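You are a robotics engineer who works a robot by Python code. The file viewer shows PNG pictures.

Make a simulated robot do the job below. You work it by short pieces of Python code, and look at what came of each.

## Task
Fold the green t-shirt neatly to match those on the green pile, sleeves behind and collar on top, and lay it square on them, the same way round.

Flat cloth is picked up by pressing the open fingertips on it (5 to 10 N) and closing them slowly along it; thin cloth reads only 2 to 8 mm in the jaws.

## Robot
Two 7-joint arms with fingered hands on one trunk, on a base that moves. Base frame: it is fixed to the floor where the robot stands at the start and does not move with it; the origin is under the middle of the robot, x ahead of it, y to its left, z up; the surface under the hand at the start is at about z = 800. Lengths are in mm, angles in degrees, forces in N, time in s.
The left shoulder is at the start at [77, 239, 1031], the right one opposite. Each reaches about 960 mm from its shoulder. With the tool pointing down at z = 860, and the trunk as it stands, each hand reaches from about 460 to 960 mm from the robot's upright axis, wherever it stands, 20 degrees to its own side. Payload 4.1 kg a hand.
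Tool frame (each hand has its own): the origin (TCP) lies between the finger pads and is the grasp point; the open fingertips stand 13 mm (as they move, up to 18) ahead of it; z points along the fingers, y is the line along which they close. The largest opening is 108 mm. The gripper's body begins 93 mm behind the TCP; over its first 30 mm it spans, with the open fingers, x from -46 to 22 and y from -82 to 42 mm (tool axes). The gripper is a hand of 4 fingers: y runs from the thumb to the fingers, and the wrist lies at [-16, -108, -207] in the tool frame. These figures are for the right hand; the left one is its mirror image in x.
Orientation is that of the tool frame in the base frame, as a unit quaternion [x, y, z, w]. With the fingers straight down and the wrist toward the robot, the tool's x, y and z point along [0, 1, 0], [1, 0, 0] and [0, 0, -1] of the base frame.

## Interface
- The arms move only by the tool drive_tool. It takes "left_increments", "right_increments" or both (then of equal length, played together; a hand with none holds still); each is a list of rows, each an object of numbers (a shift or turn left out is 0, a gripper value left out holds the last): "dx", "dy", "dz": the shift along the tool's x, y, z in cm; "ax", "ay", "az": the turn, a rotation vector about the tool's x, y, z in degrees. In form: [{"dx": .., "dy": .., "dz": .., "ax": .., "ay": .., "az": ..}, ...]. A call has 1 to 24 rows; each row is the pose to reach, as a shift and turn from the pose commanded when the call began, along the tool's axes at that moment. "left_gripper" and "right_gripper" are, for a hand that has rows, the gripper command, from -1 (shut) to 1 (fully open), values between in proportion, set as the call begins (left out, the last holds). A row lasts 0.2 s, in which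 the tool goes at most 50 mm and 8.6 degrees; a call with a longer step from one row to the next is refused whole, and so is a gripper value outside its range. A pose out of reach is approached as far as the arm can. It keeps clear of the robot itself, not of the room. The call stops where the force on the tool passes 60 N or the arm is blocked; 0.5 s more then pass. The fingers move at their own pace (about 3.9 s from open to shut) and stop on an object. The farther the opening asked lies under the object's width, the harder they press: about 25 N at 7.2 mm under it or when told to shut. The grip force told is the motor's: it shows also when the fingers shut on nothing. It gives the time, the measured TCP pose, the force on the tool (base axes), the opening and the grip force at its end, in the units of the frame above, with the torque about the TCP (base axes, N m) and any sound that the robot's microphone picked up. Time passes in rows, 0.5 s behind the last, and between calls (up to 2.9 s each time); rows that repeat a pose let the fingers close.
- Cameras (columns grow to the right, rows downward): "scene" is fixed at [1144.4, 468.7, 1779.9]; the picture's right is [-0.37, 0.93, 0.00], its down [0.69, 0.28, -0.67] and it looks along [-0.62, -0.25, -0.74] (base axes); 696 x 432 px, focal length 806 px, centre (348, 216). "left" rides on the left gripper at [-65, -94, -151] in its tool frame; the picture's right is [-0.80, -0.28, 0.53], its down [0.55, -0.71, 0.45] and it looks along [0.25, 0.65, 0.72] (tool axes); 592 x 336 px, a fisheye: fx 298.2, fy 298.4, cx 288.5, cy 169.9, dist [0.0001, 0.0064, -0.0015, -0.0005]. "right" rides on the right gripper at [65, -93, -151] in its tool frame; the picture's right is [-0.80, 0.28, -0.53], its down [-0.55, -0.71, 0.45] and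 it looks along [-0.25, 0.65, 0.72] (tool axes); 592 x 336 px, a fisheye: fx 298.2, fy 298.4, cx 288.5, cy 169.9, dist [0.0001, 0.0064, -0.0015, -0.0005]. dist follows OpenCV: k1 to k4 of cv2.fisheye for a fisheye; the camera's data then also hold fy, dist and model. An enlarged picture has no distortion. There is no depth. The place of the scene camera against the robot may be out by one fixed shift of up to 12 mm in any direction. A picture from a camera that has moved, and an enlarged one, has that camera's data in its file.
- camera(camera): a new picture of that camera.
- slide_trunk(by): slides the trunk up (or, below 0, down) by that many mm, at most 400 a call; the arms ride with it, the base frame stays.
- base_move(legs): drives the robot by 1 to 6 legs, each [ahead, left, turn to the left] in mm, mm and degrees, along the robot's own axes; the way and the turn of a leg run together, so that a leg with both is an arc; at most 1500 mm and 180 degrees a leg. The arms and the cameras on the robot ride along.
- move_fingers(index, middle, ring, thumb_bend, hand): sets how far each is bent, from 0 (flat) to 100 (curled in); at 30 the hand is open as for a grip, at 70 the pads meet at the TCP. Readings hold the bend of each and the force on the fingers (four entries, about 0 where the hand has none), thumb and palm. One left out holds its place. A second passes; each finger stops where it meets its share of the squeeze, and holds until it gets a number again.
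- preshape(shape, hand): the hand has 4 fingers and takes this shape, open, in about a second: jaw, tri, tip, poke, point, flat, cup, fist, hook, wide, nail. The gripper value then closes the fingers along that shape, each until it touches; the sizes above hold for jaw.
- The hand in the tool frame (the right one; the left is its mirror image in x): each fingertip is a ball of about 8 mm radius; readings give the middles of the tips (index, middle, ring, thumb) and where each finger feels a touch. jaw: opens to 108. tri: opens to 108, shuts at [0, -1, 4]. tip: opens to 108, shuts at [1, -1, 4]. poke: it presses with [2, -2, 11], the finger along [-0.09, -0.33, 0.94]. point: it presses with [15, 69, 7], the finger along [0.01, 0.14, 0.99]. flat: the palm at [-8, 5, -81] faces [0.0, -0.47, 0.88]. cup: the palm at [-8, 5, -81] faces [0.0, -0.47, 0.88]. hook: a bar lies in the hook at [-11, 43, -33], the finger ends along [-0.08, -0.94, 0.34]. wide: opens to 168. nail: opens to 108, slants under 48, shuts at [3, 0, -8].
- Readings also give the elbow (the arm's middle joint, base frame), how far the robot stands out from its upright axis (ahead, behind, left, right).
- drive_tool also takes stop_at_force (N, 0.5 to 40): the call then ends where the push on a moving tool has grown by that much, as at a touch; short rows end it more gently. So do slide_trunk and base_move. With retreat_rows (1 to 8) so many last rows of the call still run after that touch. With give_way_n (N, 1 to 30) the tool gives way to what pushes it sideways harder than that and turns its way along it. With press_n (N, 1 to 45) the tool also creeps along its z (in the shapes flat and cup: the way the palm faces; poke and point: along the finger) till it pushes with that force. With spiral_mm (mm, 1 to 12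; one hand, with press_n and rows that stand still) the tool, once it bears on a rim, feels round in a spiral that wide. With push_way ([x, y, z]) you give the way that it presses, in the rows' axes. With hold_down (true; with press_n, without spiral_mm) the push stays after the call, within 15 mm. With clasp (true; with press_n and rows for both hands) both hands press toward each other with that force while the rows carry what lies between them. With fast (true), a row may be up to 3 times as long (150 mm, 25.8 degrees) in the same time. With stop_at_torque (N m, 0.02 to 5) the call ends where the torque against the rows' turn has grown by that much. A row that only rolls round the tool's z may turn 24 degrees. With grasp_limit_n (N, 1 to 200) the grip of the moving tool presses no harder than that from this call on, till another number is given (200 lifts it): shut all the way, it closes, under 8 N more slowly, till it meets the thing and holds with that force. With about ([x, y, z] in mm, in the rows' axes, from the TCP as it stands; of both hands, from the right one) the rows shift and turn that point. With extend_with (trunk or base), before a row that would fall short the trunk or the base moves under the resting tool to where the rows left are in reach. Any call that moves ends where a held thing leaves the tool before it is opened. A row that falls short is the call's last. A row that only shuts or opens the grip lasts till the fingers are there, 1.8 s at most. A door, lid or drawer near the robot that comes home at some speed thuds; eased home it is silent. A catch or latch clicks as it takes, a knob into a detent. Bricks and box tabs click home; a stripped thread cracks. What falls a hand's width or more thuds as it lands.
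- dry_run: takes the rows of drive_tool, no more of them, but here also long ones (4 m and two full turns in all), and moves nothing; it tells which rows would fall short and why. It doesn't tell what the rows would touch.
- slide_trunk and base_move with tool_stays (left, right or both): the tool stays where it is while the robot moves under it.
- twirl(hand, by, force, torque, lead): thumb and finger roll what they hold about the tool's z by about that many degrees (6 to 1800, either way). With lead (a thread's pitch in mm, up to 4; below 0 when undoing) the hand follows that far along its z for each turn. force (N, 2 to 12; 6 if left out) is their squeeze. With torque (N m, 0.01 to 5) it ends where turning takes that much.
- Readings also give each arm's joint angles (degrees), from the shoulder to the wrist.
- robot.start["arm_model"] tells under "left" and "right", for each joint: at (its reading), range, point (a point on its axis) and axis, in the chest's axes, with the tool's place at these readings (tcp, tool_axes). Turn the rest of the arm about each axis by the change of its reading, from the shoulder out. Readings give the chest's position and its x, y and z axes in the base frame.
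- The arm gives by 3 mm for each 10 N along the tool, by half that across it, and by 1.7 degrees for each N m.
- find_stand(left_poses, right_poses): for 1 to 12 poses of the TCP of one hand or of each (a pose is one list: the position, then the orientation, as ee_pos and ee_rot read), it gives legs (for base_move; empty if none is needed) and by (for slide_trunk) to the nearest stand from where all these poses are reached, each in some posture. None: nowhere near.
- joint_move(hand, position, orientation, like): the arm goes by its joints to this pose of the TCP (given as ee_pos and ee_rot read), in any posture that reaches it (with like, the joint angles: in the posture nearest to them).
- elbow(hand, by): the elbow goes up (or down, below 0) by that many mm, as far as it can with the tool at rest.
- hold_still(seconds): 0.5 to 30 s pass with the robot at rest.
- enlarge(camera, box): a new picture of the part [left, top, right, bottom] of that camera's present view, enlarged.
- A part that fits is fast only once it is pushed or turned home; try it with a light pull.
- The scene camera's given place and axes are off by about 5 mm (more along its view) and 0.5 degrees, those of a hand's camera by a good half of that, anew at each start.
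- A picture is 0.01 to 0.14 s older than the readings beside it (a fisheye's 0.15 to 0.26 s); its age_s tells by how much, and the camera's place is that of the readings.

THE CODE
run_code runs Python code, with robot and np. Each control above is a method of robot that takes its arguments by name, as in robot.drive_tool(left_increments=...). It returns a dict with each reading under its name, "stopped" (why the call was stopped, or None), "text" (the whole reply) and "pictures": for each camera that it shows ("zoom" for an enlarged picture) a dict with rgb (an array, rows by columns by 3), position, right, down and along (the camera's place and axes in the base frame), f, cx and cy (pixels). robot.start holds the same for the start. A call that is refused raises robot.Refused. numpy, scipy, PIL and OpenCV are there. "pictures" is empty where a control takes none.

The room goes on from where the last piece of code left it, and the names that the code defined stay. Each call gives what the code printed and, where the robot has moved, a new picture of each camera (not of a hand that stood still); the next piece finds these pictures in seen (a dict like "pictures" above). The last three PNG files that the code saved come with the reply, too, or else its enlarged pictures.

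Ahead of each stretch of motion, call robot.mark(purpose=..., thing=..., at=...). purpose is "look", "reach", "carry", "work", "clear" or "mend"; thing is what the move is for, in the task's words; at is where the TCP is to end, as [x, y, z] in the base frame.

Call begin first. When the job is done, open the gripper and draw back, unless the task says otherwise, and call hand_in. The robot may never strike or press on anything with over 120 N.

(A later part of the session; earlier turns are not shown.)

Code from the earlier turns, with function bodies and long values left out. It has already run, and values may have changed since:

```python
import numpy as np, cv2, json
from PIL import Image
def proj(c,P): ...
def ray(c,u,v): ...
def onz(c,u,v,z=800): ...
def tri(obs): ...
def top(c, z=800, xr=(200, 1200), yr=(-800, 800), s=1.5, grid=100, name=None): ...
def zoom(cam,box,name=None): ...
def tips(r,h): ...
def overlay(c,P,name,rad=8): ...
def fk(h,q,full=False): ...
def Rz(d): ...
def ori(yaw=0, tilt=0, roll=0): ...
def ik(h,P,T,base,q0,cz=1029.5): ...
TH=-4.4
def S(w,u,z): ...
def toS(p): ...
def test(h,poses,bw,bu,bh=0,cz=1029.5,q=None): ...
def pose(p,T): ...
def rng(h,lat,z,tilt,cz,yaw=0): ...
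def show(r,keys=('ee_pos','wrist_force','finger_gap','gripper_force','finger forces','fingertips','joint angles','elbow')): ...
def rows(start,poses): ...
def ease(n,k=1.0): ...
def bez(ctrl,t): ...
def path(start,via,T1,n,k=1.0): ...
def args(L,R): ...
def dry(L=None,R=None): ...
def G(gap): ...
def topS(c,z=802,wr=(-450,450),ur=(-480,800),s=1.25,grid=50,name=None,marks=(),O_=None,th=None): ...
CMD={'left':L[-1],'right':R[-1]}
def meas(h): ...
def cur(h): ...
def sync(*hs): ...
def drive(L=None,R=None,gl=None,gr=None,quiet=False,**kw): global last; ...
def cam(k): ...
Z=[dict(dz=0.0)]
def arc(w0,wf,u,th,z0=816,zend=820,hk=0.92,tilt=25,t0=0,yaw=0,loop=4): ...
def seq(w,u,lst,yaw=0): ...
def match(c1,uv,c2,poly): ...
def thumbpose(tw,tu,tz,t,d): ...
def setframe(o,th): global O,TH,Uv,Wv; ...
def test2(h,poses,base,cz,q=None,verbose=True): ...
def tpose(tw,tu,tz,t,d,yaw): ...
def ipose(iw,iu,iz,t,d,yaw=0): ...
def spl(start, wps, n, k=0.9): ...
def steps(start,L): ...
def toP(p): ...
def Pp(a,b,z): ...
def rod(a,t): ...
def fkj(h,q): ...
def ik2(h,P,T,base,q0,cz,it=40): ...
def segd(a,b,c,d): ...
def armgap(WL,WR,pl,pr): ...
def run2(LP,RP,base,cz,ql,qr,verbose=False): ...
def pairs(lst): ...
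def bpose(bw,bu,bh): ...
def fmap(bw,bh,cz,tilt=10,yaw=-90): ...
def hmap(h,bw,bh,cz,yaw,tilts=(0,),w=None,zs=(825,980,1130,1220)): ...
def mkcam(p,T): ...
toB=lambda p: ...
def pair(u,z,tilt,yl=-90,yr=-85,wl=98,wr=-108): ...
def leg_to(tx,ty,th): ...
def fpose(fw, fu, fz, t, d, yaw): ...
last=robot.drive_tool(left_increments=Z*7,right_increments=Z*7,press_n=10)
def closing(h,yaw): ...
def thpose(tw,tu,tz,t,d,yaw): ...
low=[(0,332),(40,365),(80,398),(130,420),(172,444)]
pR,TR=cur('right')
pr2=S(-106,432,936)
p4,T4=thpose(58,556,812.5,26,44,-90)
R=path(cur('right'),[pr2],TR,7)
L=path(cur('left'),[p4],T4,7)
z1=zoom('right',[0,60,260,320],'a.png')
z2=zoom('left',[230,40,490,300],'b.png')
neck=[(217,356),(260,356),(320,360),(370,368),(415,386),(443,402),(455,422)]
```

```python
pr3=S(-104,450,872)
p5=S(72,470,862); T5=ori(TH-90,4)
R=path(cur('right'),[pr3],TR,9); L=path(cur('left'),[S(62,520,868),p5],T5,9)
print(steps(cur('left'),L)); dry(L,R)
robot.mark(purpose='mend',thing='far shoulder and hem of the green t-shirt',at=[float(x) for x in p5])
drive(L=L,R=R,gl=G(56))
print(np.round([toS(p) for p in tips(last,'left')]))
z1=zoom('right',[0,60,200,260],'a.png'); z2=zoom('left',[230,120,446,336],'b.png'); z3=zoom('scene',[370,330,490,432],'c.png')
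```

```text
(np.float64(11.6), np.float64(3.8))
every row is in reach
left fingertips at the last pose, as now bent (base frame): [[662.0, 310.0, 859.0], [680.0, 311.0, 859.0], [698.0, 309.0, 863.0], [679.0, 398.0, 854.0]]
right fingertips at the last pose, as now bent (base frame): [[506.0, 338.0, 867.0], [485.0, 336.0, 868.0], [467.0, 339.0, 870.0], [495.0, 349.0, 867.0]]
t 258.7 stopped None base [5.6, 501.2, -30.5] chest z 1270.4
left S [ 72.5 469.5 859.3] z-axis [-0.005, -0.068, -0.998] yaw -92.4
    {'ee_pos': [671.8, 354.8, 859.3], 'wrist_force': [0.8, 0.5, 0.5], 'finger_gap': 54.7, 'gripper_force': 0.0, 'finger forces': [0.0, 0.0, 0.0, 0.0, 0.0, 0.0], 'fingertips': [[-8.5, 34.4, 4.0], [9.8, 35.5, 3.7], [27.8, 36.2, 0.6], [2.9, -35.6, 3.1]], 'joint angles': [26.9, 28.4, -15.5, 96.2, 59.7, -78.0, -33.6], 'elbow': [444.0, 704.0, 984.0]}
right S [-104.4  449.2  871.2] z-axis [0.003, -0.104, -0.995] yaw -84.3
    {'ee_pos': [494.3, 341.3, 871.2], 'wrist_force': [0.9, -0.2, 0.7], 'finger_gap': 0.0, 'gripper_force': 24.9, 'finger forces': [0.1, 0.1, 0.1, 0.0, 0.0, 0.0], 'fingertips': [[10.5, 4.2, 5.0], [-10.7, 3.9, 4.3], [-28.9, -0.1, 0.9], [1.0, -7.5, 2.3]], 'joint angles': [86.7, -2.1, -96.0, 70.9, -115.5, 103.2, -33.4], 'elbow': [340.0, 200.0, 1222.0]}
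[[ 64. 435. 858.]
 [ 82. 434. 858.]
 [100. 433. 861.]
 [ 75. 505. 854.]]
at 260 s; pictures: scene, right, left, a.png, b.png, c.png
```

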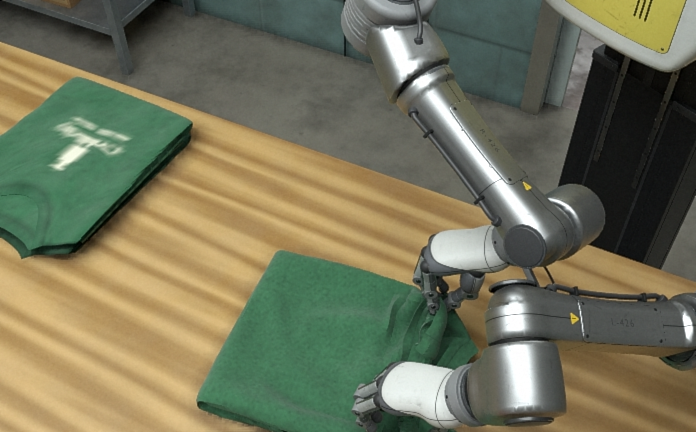

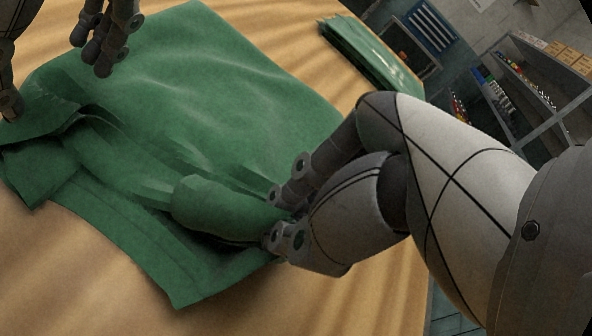

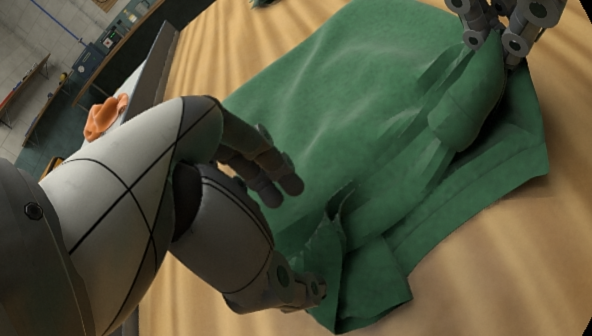

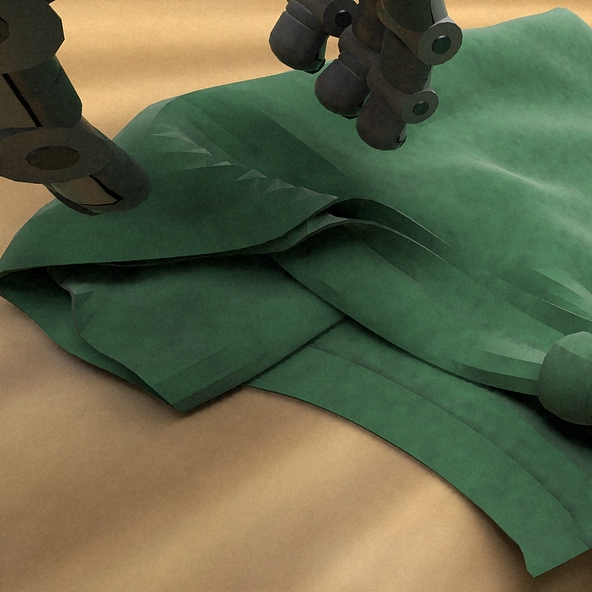

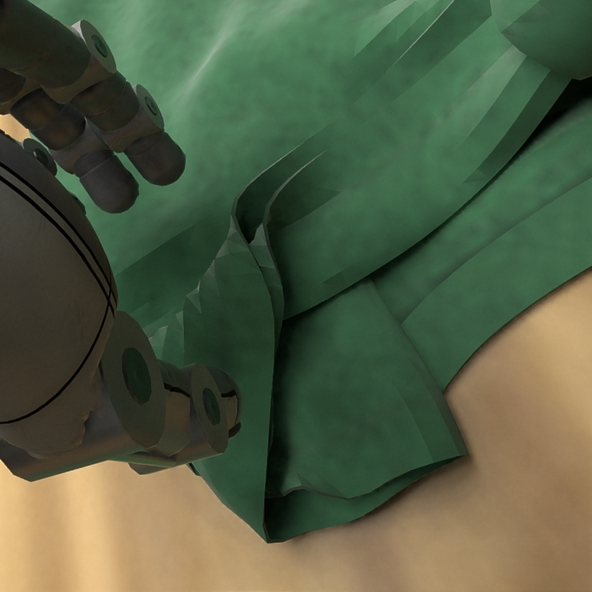

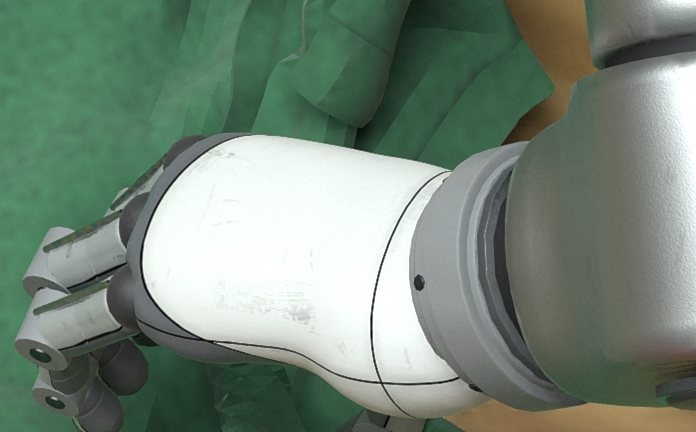

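```python
cl=cam('left'); cr=cam('right')
a=topS(cl,z=808,wr=(-160,170),ur=(340,580),s=0.5,grid=20); b=topS(cr,z=808,wr=(-160,170),ur=(340,580),s=0.5,grid=20)
Image.fromarray(np.hstack([a,b])).save('a.png')
for a_,b_ in [((183,412),(467,457)),((245,385),(444,392)),((0,272),(267,541)),((338,198),(233,212)),((272,257),(283,320)),((345,318),(372,278))]:
    p,e=tri([(z1,*a_),(z2,*b_)]); print(toS(p),e)
```

```text
[ 29.2 532.9 819.6] [array([-7.5,  5.8]), array([-5.9, -8.4])]
[ 26.1 519.  820.8] [array([-5.5,  4.8]), array([-5. , -6.7])]
[ 78.5 532.7 832.2] [array([-15.6,   7.8]), array([ -6.5, -13.5])]
[ 45.7 470.6 860.5] [array([-0.7,  0.8]), array([-0.9, -0.9])]
[ 53.1 487.6 832. ] [array([-5.2,  4.8]), array([-4.7, -6.4])]
[ 27.2 485.4 822.7] [array([-4. ,  4.1]), array([-4.4, -5.5])]
at 260 s; pictures: a.png
```

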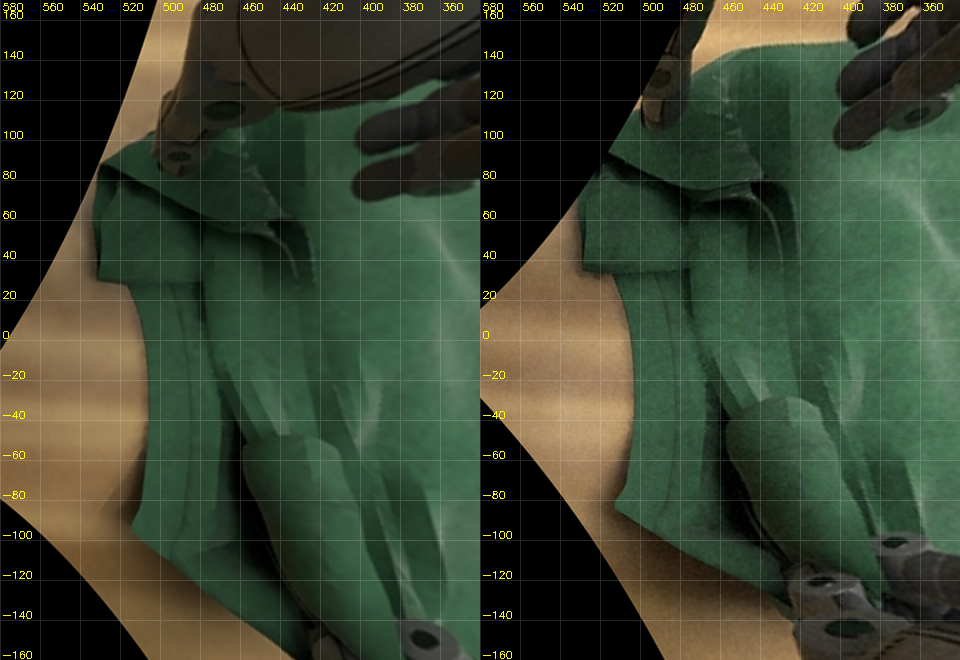

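```python
p6=S(78,495,818); T6=ori(TH-90,1)
robot.mark(purpose='mend',thing='far corner of the hem of the green t-shirt',at=[float(x) for x in S(78,495,812)])
L=path(cur('left'),[S(78,495,860),p6],T6,7)
drive(L=L,gl=G(38),quiet=True); print(toS(last['left_ee_pos']),last['left_wrist_force'],last['left_finger forces'],last['left_finger_gap'])
last=robot.drive_tool(left_increments=Z*5,press_n=8); print(toS(last['left_ee_pos']),last['left_wrist_force'],last['left_finger forces'])
last=robot.drive_tool(left_increments=Z*9,left_gripper=-1,press_n=8); show(last)
sync('left')
z1=zoom('right',[0,60,200,260],'a.png'); z2=zoom('left',[230,120,446,336],'b.png')
```

```text
[ 78.7 494.  819.7] [1.1, -0.6, 9.3] [0.0, 0.0, 0.0, 0.0, 0.0, 0.0] 36.1
[ 78.6 494.  820. ] [1.5, 0.5, 9.5] [0.0, 0.1, 0.1, 0.1, 0.0, 0.0]
t 267.7 stopped None base [5.6, 501.2, -30.5] chest z 1271.2
left S [ 78.2 493.1 819.5] z-axis [-0.004, -0.02, -1.0] yaw -92.4
    {'ee_pos': [678.4, 378.2, 819.5], 'wrist_force': [0.7, -0.3, 8.2], 'finger_gap': 0.0, 'gripper_force': 24.8, 'finger forces': [0.1, 0.0, 0.0, 0.1, 0.0, 0.1], 'fingertips': [[-8.0, 9.8, 3.9], [11.3, 5.5, 5.5], [27.5, 0.9, 1.0], [-2.0, -1.9, 3.1]], 'joint angles': [25.4, 28.5, -16.0, 91.8, 58.8, -76.6, -38.0], 'elbow': [437.0, 710.0, 980.0]}
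right S [-104.7  449.7  871.5] z-axis [0.005, -0.104, -0.995] yaw -84.3
    {'ee_pos': [494.0, 341.8, 871.5], 'wrist_force': [1.1, -0.1, 0.0], 'finger_gap': 0.0, 'gripper_force': 25.1, 'finger forces': [0.0, 0.0, 0.0, 0.1, 0.1, 0.0], 'fingertips': [[10.5, 4.2, 5.0], [-10.7, 3.9, 4.3], [-28.9, -0.1, 0.9], [1.0, -7.5, 2.3]], 'joint angles': [86.6, -2.2, -96.0, 70.7, -115.5, 103.1, -33.5], 'elbow': [340.0, 201.0, 1222.0]}
at 268 s; pictures: scene, left, a.png, b.png
```

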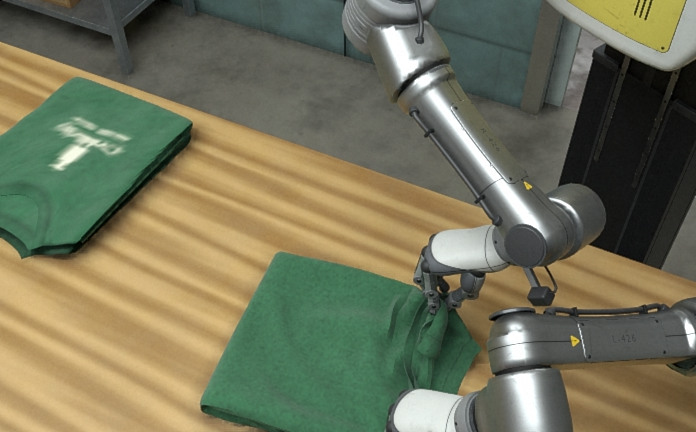

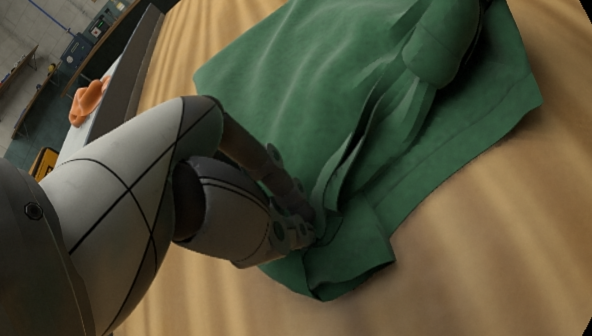

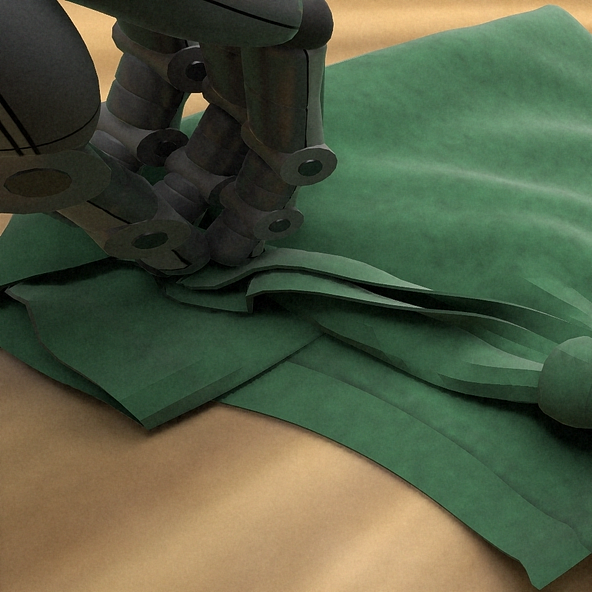

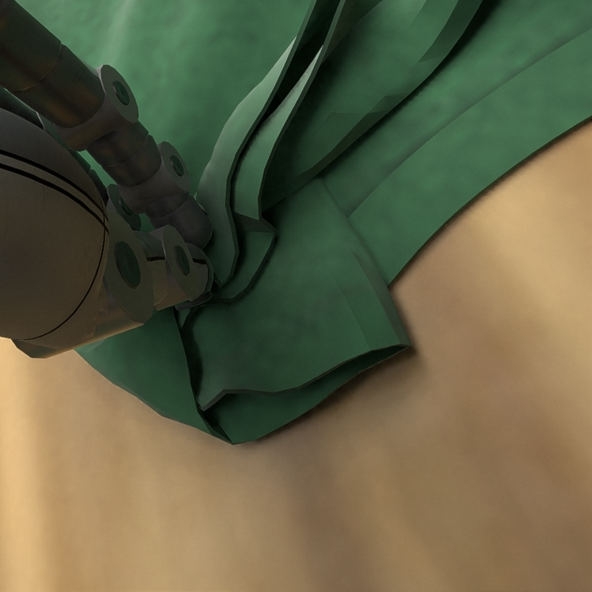

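```python
p,T=cur('left'); CMD['left']=(p-[0,0,1.0],T)
p7=S(98,455,862)
robot.mark(purpose='mend',thing='far corner of the hem of the green t-shirt',at=[float(x) for x in p7])
L=path(cur('left'),[S(80,490,855),p7],ori(TH-90,6),7)
drive(L=L)
z1=zoom('right',[0,20,200,220],'a.png'); z2=zoom('left',[230,120,446,336],'b.png')
```

```text
t 269.6 stopped None base [5.6, 501.2, -30.5] chest z 1271.2
left S [ 98.1 456.2 859.3] z-axis [-0.004, -0.1, -0.995] yaw -92.2
    {'ee_pos': [696.9, 340.5, 859.3], 'wrist_force': [0.8, -0.4, -0.4], 'finger_gap': 0.0, 'gripper_force': 24.8, 'finger forces': [0.0, 0.0, 0.0, 0.0, 0.0, 0.1], 'fingertips': [[-8.0, 9.8, 3.9], [11.3, 5.5, 5.5], [27.5, 0.9, 1.0], [-2.0, -1.9, 3.1]], 'joint angles': [30.0, 27.3, -14.7, 89.8, 61.2, -76.1, -37.3], 'elbow': [456.0, 686.0, 994.0]}
right S [-104.3  449.8  871.3] z-axis [0.003, -0.104, -0.995] yaw -84.3
    {'ee_pos': [494.4, 341.9, 871.3], 'wrist_force': [1.1, 0.4, -0.1], 'finger_gap': 0.0, 'gripper_force': 25.0, 'finger forces': [0.0, 0.1, 0.0, 0.0, 0.0, 0.0], 'fingertips': [[10.5, 4.2, 5.0], [-10.7, 3.9, 4.3], [-28.9, -0.1, 0.9], [1.0, -7.5, 2.3]], 'joint angles': [86.6, -2.2, -96.0, 70.9, -115.5, 103.2, -33.3], 'elbow': [340.0, 200.0, 1222.0]}
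at 270 s; pictures: scene, left, a.png, b.png
```

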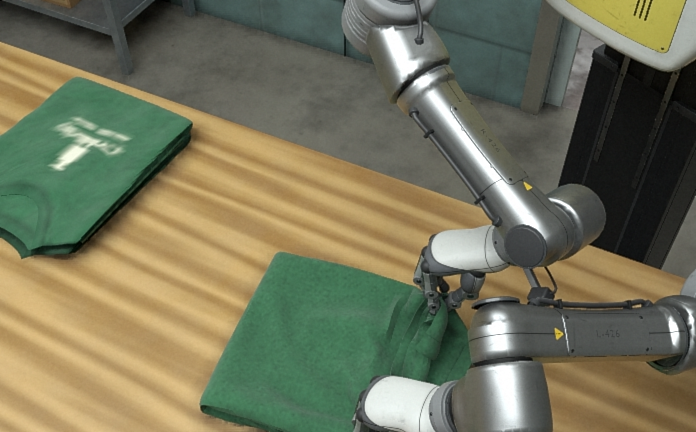

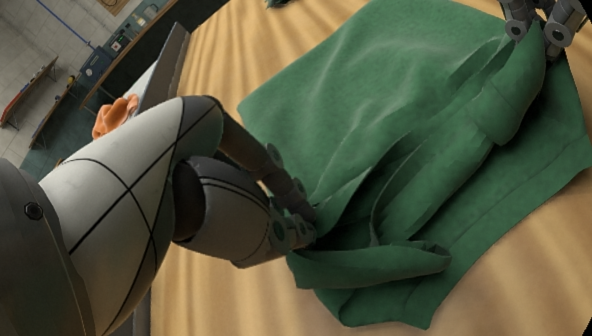

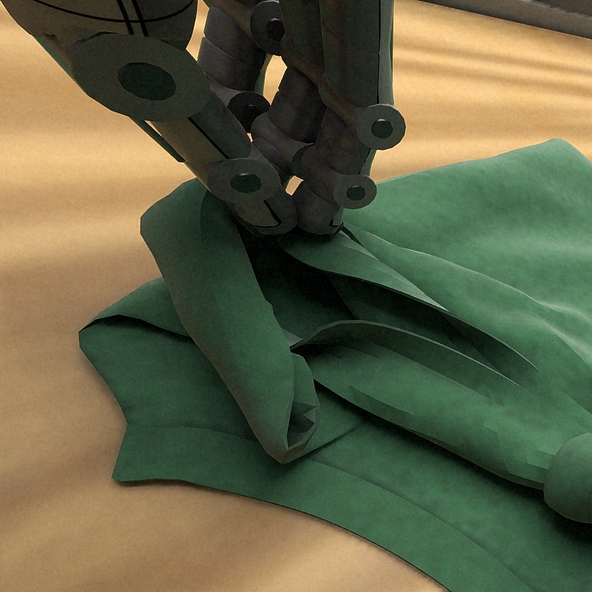

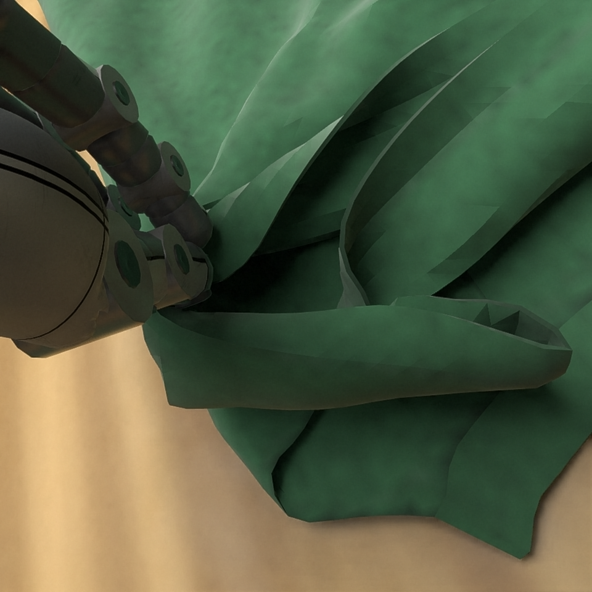

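```python
cl=cam('left'); cr=cam('right')
a=topS(cl,z=803,wr=(-160,170),ur=(340,580),s=0.5,grid=20); b=topS(cr,z=803,wr=(-160,170),ur=(340,580),s=0.5,grid=20)
Image.fromarray(np.hstack([a,b])).save('a.png')
print(toS(cl['position']),toS(cr['position']))
for n,a_,b_ in [('necktip',(112,481),(528,558)),('corner',(80,333),(273,478)),('band',(127,425),(437,518)),('flap tip',(283,463),(572,350)),('hemcorner',(140,218),(168,404))]:
    p,e=tri([(z1,*a_),(z2,*b_)]); print(n,toS(p),e,toS(onz(z1,*a_,803)),toS(onz(z2,*b_,803)))
z3=zoom('left',[380,0,592,212],'b.png'); z4=zoom('right',[150,140,330,320],'c.png')
```

```text
[ 32.5 564.4 999.5] [ -54.9  566.5 1011.3]
necktip [ 53.9 540.4 817.5] [array([-4.4,  2.1]), array([-2.6, -4.9])] [ 62.1 537.5 803. ] [ 55.6 539.5 803. ]
corner [ 98.3 511.5 825.1] [array([10.9, -6.6]), array([ 7.1, 12.4])] [115.2 508.6 803. ] [107.4 501.1 803. ]
band [ 67.  527.7 819.2] [array([-5. ,  2.4]), array([-2.8, -5.6])] [ 77.4 523.1 803. ] [ 70.1 525.7 803. ]
flap tip [ 22.9 516.7 840. ] [array([ 0.7, -0.6]), array([1. , 1.2])] [ 39.7 506.2 803. ] [ 20.7 505.3 803. ]
hemcorner [111.  487.  848.5] [array([-6.7,  3.3]), array([-3.4, -7.3])] [158.5 462.  803. ] [134.1 466.5 803. ]
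at 270 s; pictures: a.png, b.png, c.png
```

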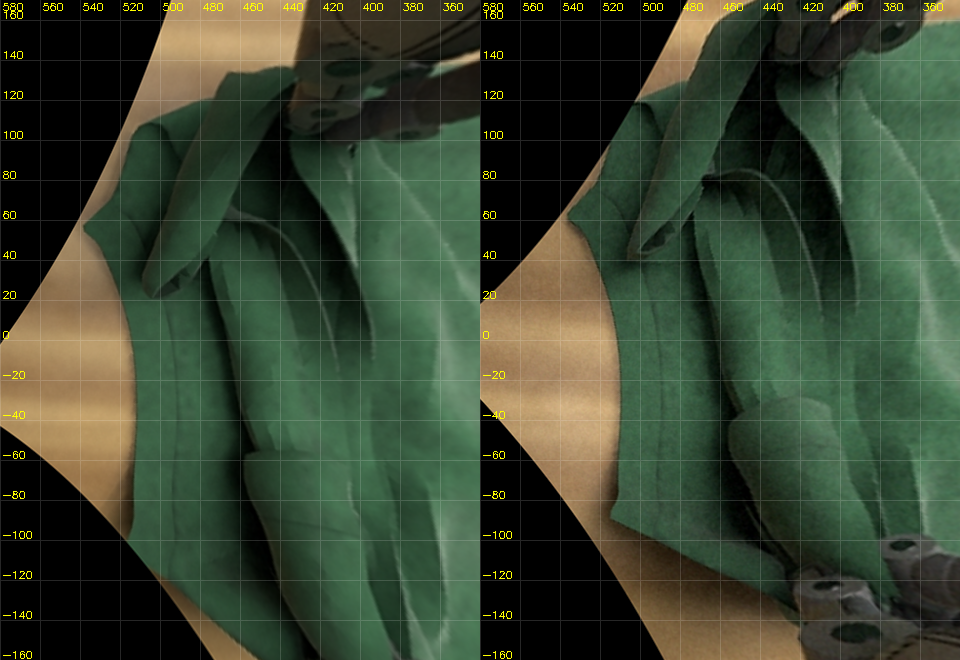

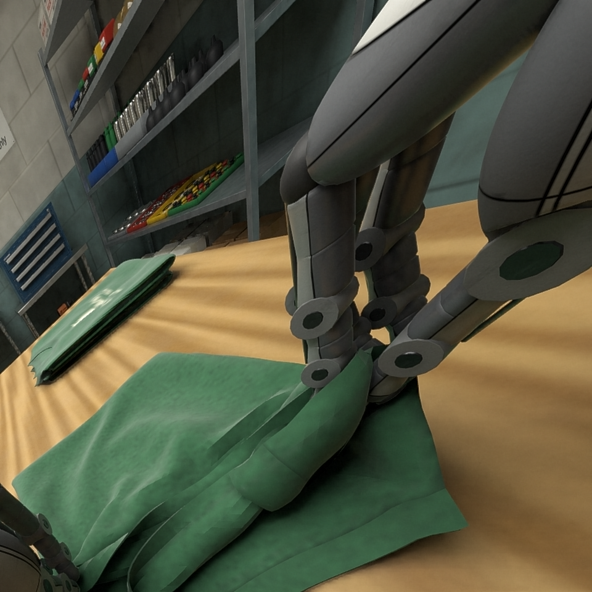

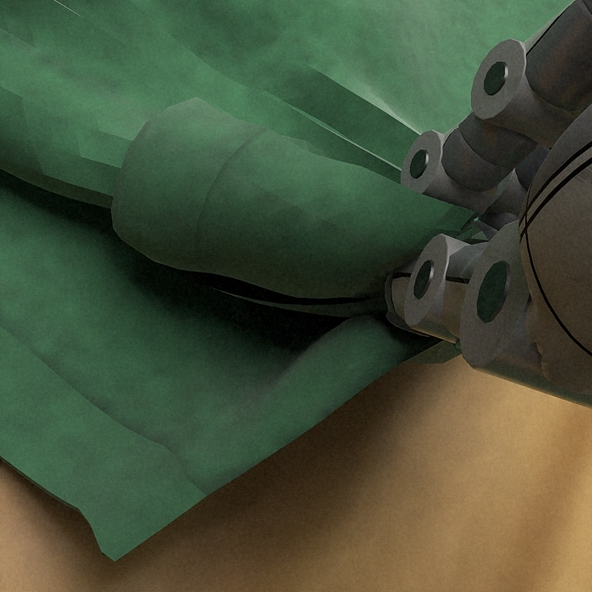

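```python
z3=zoom('left',[455,0,592,137],'a.png'); z4=zoom('right',[160,160,310,270],'b.png'); z5=zoom('scene',[385,275,485,385],'c.png')
```

```text
at 270 s; pictures: a.png, b.png, c.png
```

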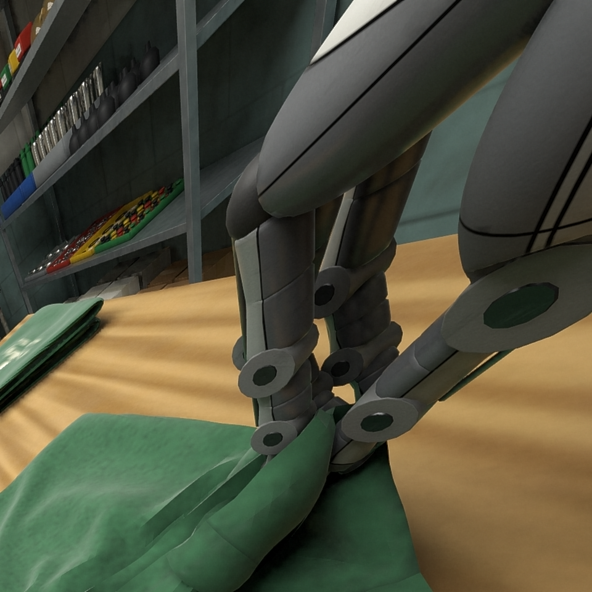

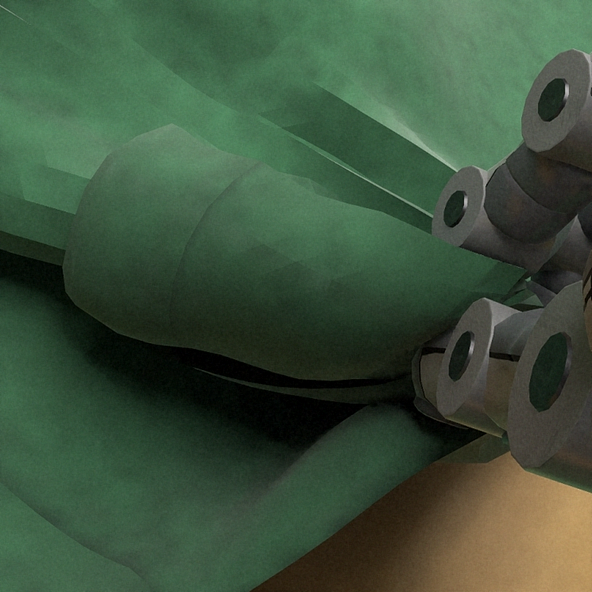

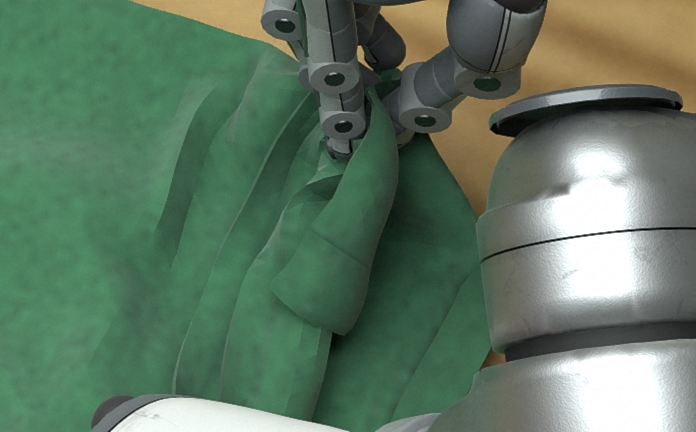

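```python
c0=robot.start['pictures']['scene']
topS(c0,z=802,wr=(-420,420),ur=(-260,600),s=0.9,grid=50,name='a.png')
names=[k for k,v in globals().items() if isinstance(v,dict) and 'rgb' in v]
print(names)
import os,glob
print(sorted(glob.glob('*.png'),key=os.path.getmtime))
```

```text
['Z1', 'Z2', 'Z3', 'c', 'sc', 'Z4', 'Z5', 'Z6', 'Z7', 'Z8', 'Z9', 'za', 'zb', 'ZP', 'ZPa', 'ZPb', 'A', 'B', 'C', 'D', 'E', 'F', 'PL', 'PRr', 'B2', 'C2', 'C3', 'B3', 'N1', 'PZ', 'c0', 'PR1', 'PZ2', 'PLc', 'PRc', 'A2', 'G1', 'cl', 'cr', 'z1', 'z2', 'z3', 'z4', 'z5', 'z6']
['top_scene.png', 'top_right.png', 'top_left.png', 'z1.png', 'z2.png', 'z3.png', 'z4.png', 'z5.png', 'z6.png', 'z7.png', 'z8.png', 'z9.png', 'za.png', 'zb.png', 'zc.png', 'b.png', 'c.png', 'a.png']
at 270 s; pictures: a.png
```

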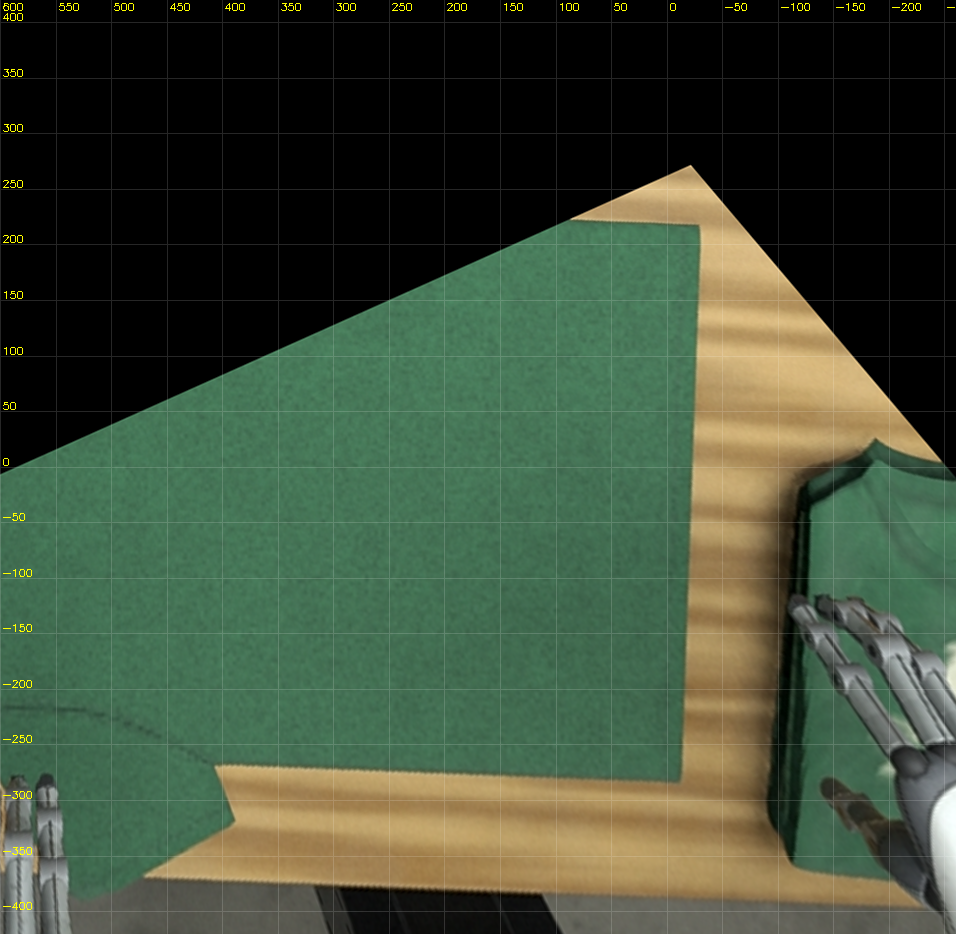

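```python
robot.mark(purpose='mend',thing='far corner of the hem of the green t-shirt',at=[float(x) for x in S(100,520,826)])
L=path(cur('left'),[S(101,505,858),S(100,520,828)],ori(TH-90,6),7)
drive(L=L)
z1=zoom('right',[0,60,200,260],'a.png'); z2=zoom('left',[230,120,446,336],'b.png')
```

```text
t 271.8 stopped None base [5.6, 501.2, -30.5] chest z 1271.2
left S [ 99.7 521.3 825.7] z-axis [-0.004, -0.102, -0.995] yaw -92.2
    {'ee_pos': [701.0, 405.5, 825.7], 'wrist_force': [-1.8, -2.6, -1.3], 'finger_gap': 0.0, 'gripper_force': 24.9, 'finger forces': [0.0, 0.0, 0.0, 0.1, 0.0, 0.1], 'fingertips': [[-8.0, 9.8, 3.9], [11.3, 5.5, 5.5], [27.5, 0.9, 1.0], [-2.0, -1.9, 3.1]], 'joint angles': [24.1, 31.2, -11.8, 90.2, 65.3, -74.7, -43.7], 'elbow': [439.0, 732.0, 986.0]}
right S [-104.3  449.5  871.3] z-axis [0.005, -0.104, -0.995] yaw -84.3
    {'ee_pos': [494.4, 341.6, 871.3], 'wrist_force': [1.4, 0.5, -0.1], 'finger_gap': 0.0, 'gripper_force': 25.7, 'finger forces': [0.0, 0.0, 0.0, 0.0, 0.0, 0.0], 'fingertips': [[10.5, 4.2, 5.0], [-10.7, 3.9, 4.3], [-28.9, -0.1, 0.9], [1.0, -7.5, 2.3]], 'joint angles': [86.6, -2.2, -96.0, 70.9, -115.5, 103.2, -33.4], 'elbow': [340.0, 200.0, 1222.0]}
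at 273 s; pictures: scene, left, a.png, b.png
```

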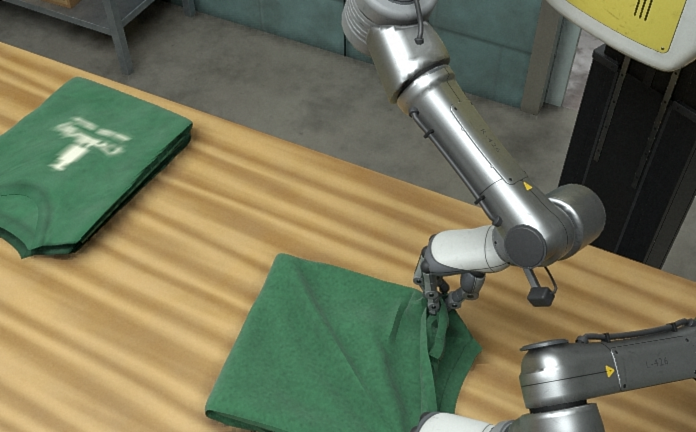

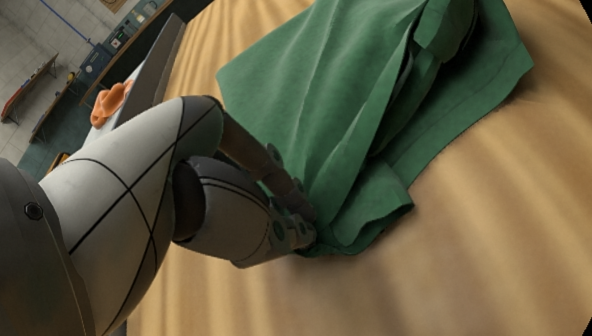

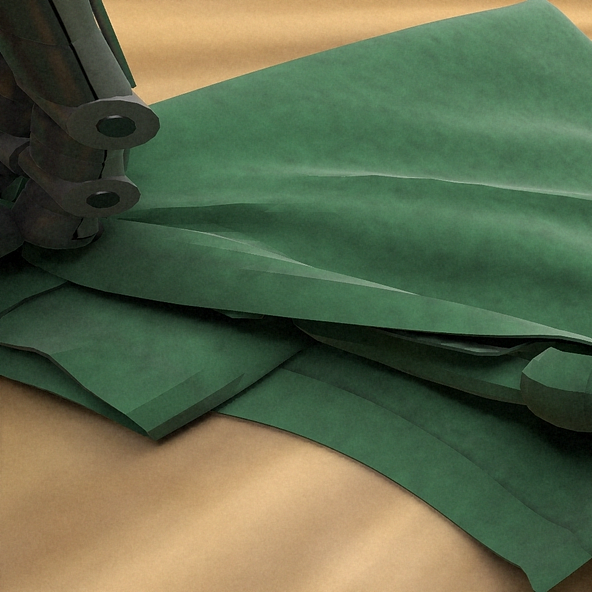

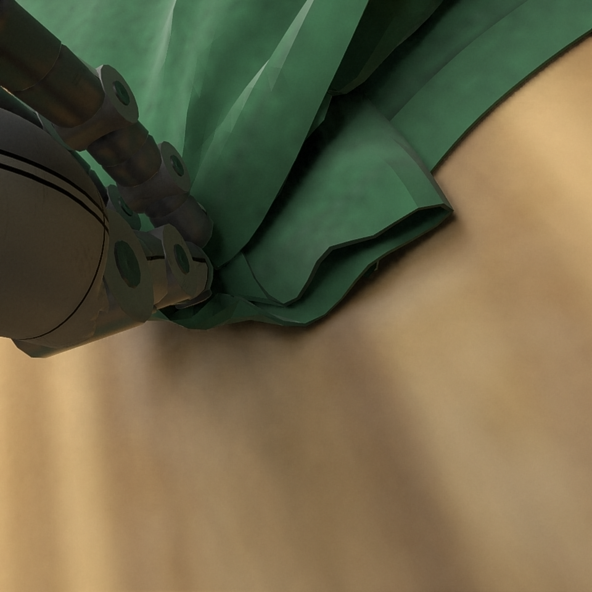

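```python
robot.mark(purpose='mend',thing='far corner of the hem of the green t-shirt',at=[float(x) for x in S(98,460,823)])
L=path(cur('left'),[S(99,505,823),S(98,460,825)],ori(TH-90,4),7)
drive(L=L)
z1=zoom('right',[0,40,200,240],'a.png'); z2=zoom('left',[230,120,446,336],'b.png')
```

```text
t 275.9 stopped None base [5.6, 501.2, -30.5] chest z 1271.2
left S [ 98.  461.5 822.8] z-axis [-0.005, -0.07, -0.998] yaw -92.2
    {'ee_pos': [697.0, 345.8, 822.8], 'wrist_force': [1.9, -0.5, 0.6], 'finger_gap': 0.0, 'gripper_force': 25.1, 'finger forces': [0.0, 0.0, 0.1, 0.0, 0.0, 0.0], 'fingertips': [[-8.0, 9.8, 3.9], [11.3, 5.5, 5.5], [27.5, 0.9, 1.0], [-2.0, -1.9, 3.1]], 'joint angles': [29.3, 26.7, -16.6, 85.9, 60.3, -73.5, -40.0], 'elbow': [451.0, 685.0, 989.0]}
right S [-104.4  449.8  871.3] z-axis [0.003, -0.104, -0.995] yaw -84.3
    {'ee_pos': [494.3, 341.9, 871.3], 'wrist_force': [1.3, 0.4, 0.0], 'finger_gap': 0.0, 'gripper_force': 25.3, 'finger forces': [0.0, 0.1, 0.1, 0.0, 0.0, 0.1], 'fingertips': [[10.5, 4.2, 5.0], [-10.7, 3.9, 4.3], [-28.9, -0.1, 0.9], [1.0, -7.5, 2.3]], 'joint angles': [86.6, -2.2, -96.0, 70.8, -115.5, 103.2, -33.4], 'elbow': [340.0, 200.0, 1222.0]}
at 277 s; pictures: scene, left, a.png, b.png
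```

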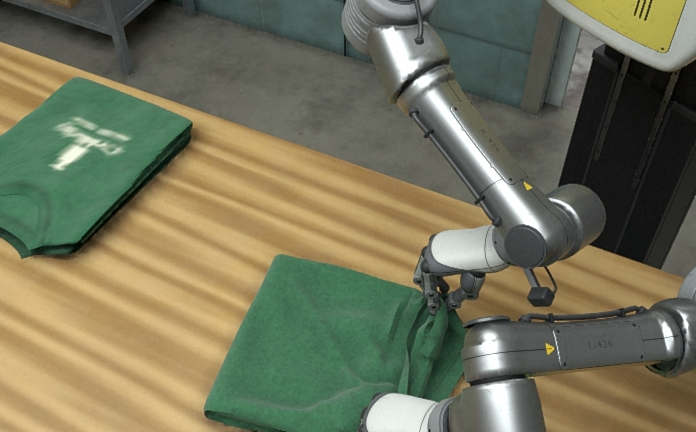

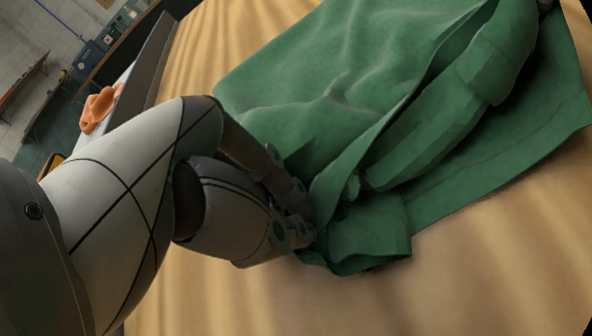

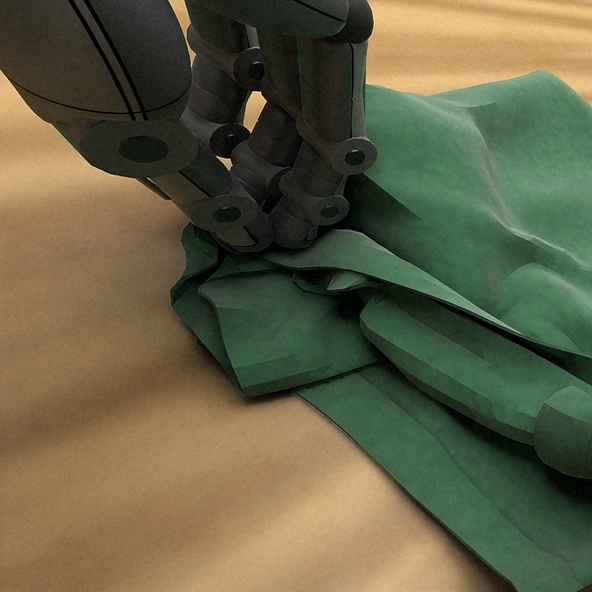

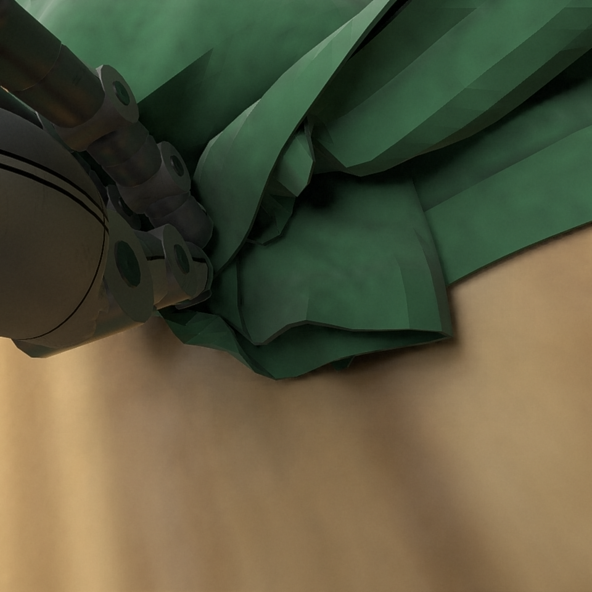

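```python
L=path(cur('left'),[S(98,460,839)],ori(TH-90,4),3)
drive(L=L,quiet=True)
z1=zoom('right',[0,40,200,240],'a.png'); z2=zoom('left',[230,120,446,336],'b.png')
cl=cam('left'); cr=cam('right')
a=topS(cl,z=803,wr=(-160,170),ur=(340,580),s=0.5,grid=20); b=topS(cr,z=803,wr=(-160,170),ur=(340,580),s=0.5,grid=20)
Image.fromarray(np.hstack([a,b])).save('c.png')
```

```text
at 285 s; pictures: scene, left, a.png, b.png, c.png
```

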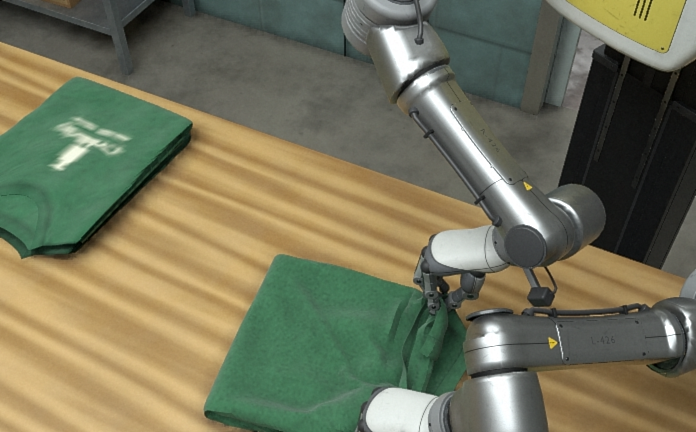

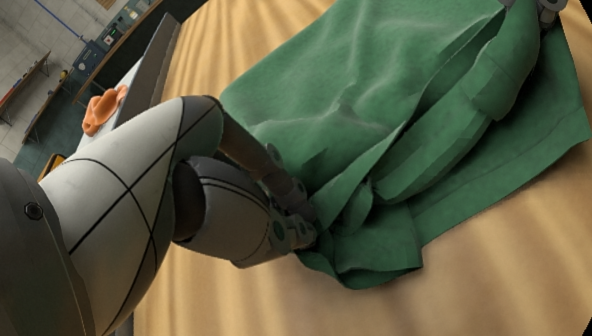

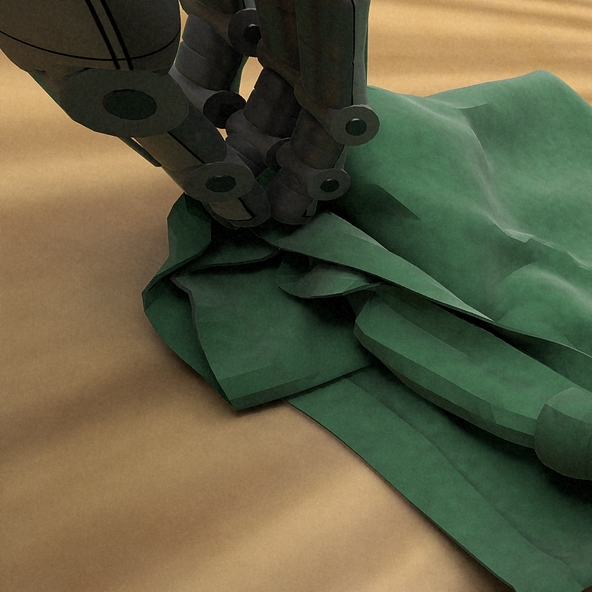

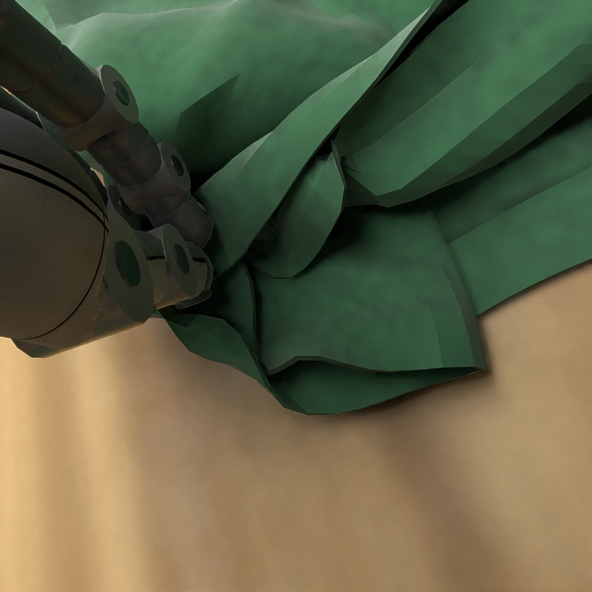

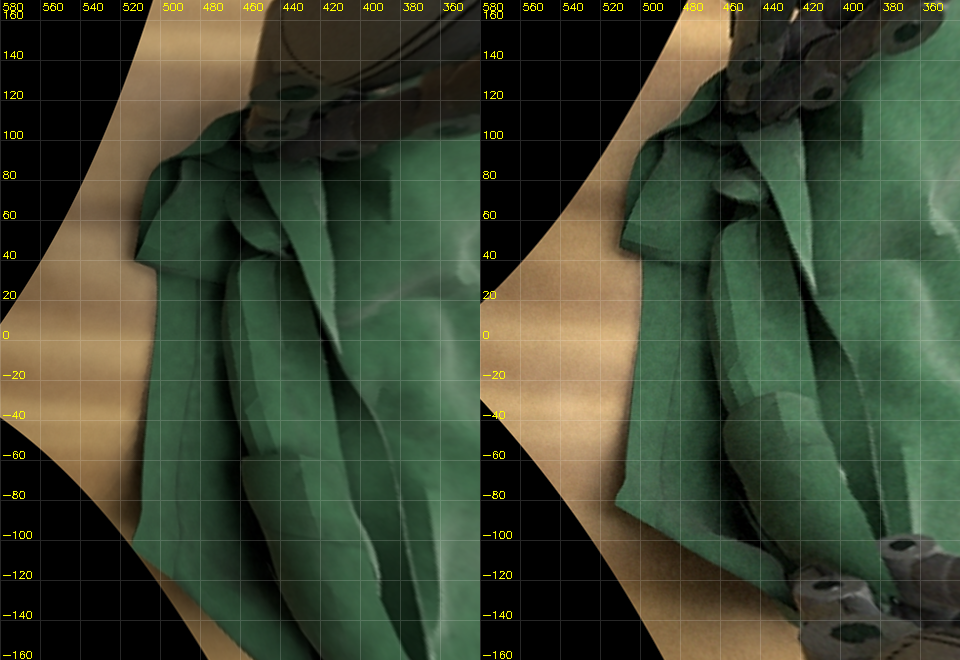

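```python
robot.mark(purpose='mend',thing='far corner of the hem of the green t-shirt',at=[float(x) for x in S(98,452,835)])
T=ori(TH-90,4)
L=path(cur('left'),[S(98,460,822),S(98,470,824),S(100,516,824.5)],T,7)
L+=path(L[-1],[S(100,516,841),S(99,500,838),S(97,452,837)],T,8)
drive(L=L,quiet=True)
z1=zoom('right',[0,40,200,240],'a.png'); z2=zoom('left',[230,120,446,336],'b.png')
cl=cam('left'); cr=cam('right')
a=topS(cl,z=803,wr=(-160,170),ur=(340,580),s=0.5,grid=20); b=topS(cr,z=803,wr=(-160,170),ur=(340,580),s=0.5,grid=20)
Image.fromarray(np.hstack([a,b])).save('c.png')
```

```text
at 292 s; pictures: scene, left, a.png, b.png, c.png
```

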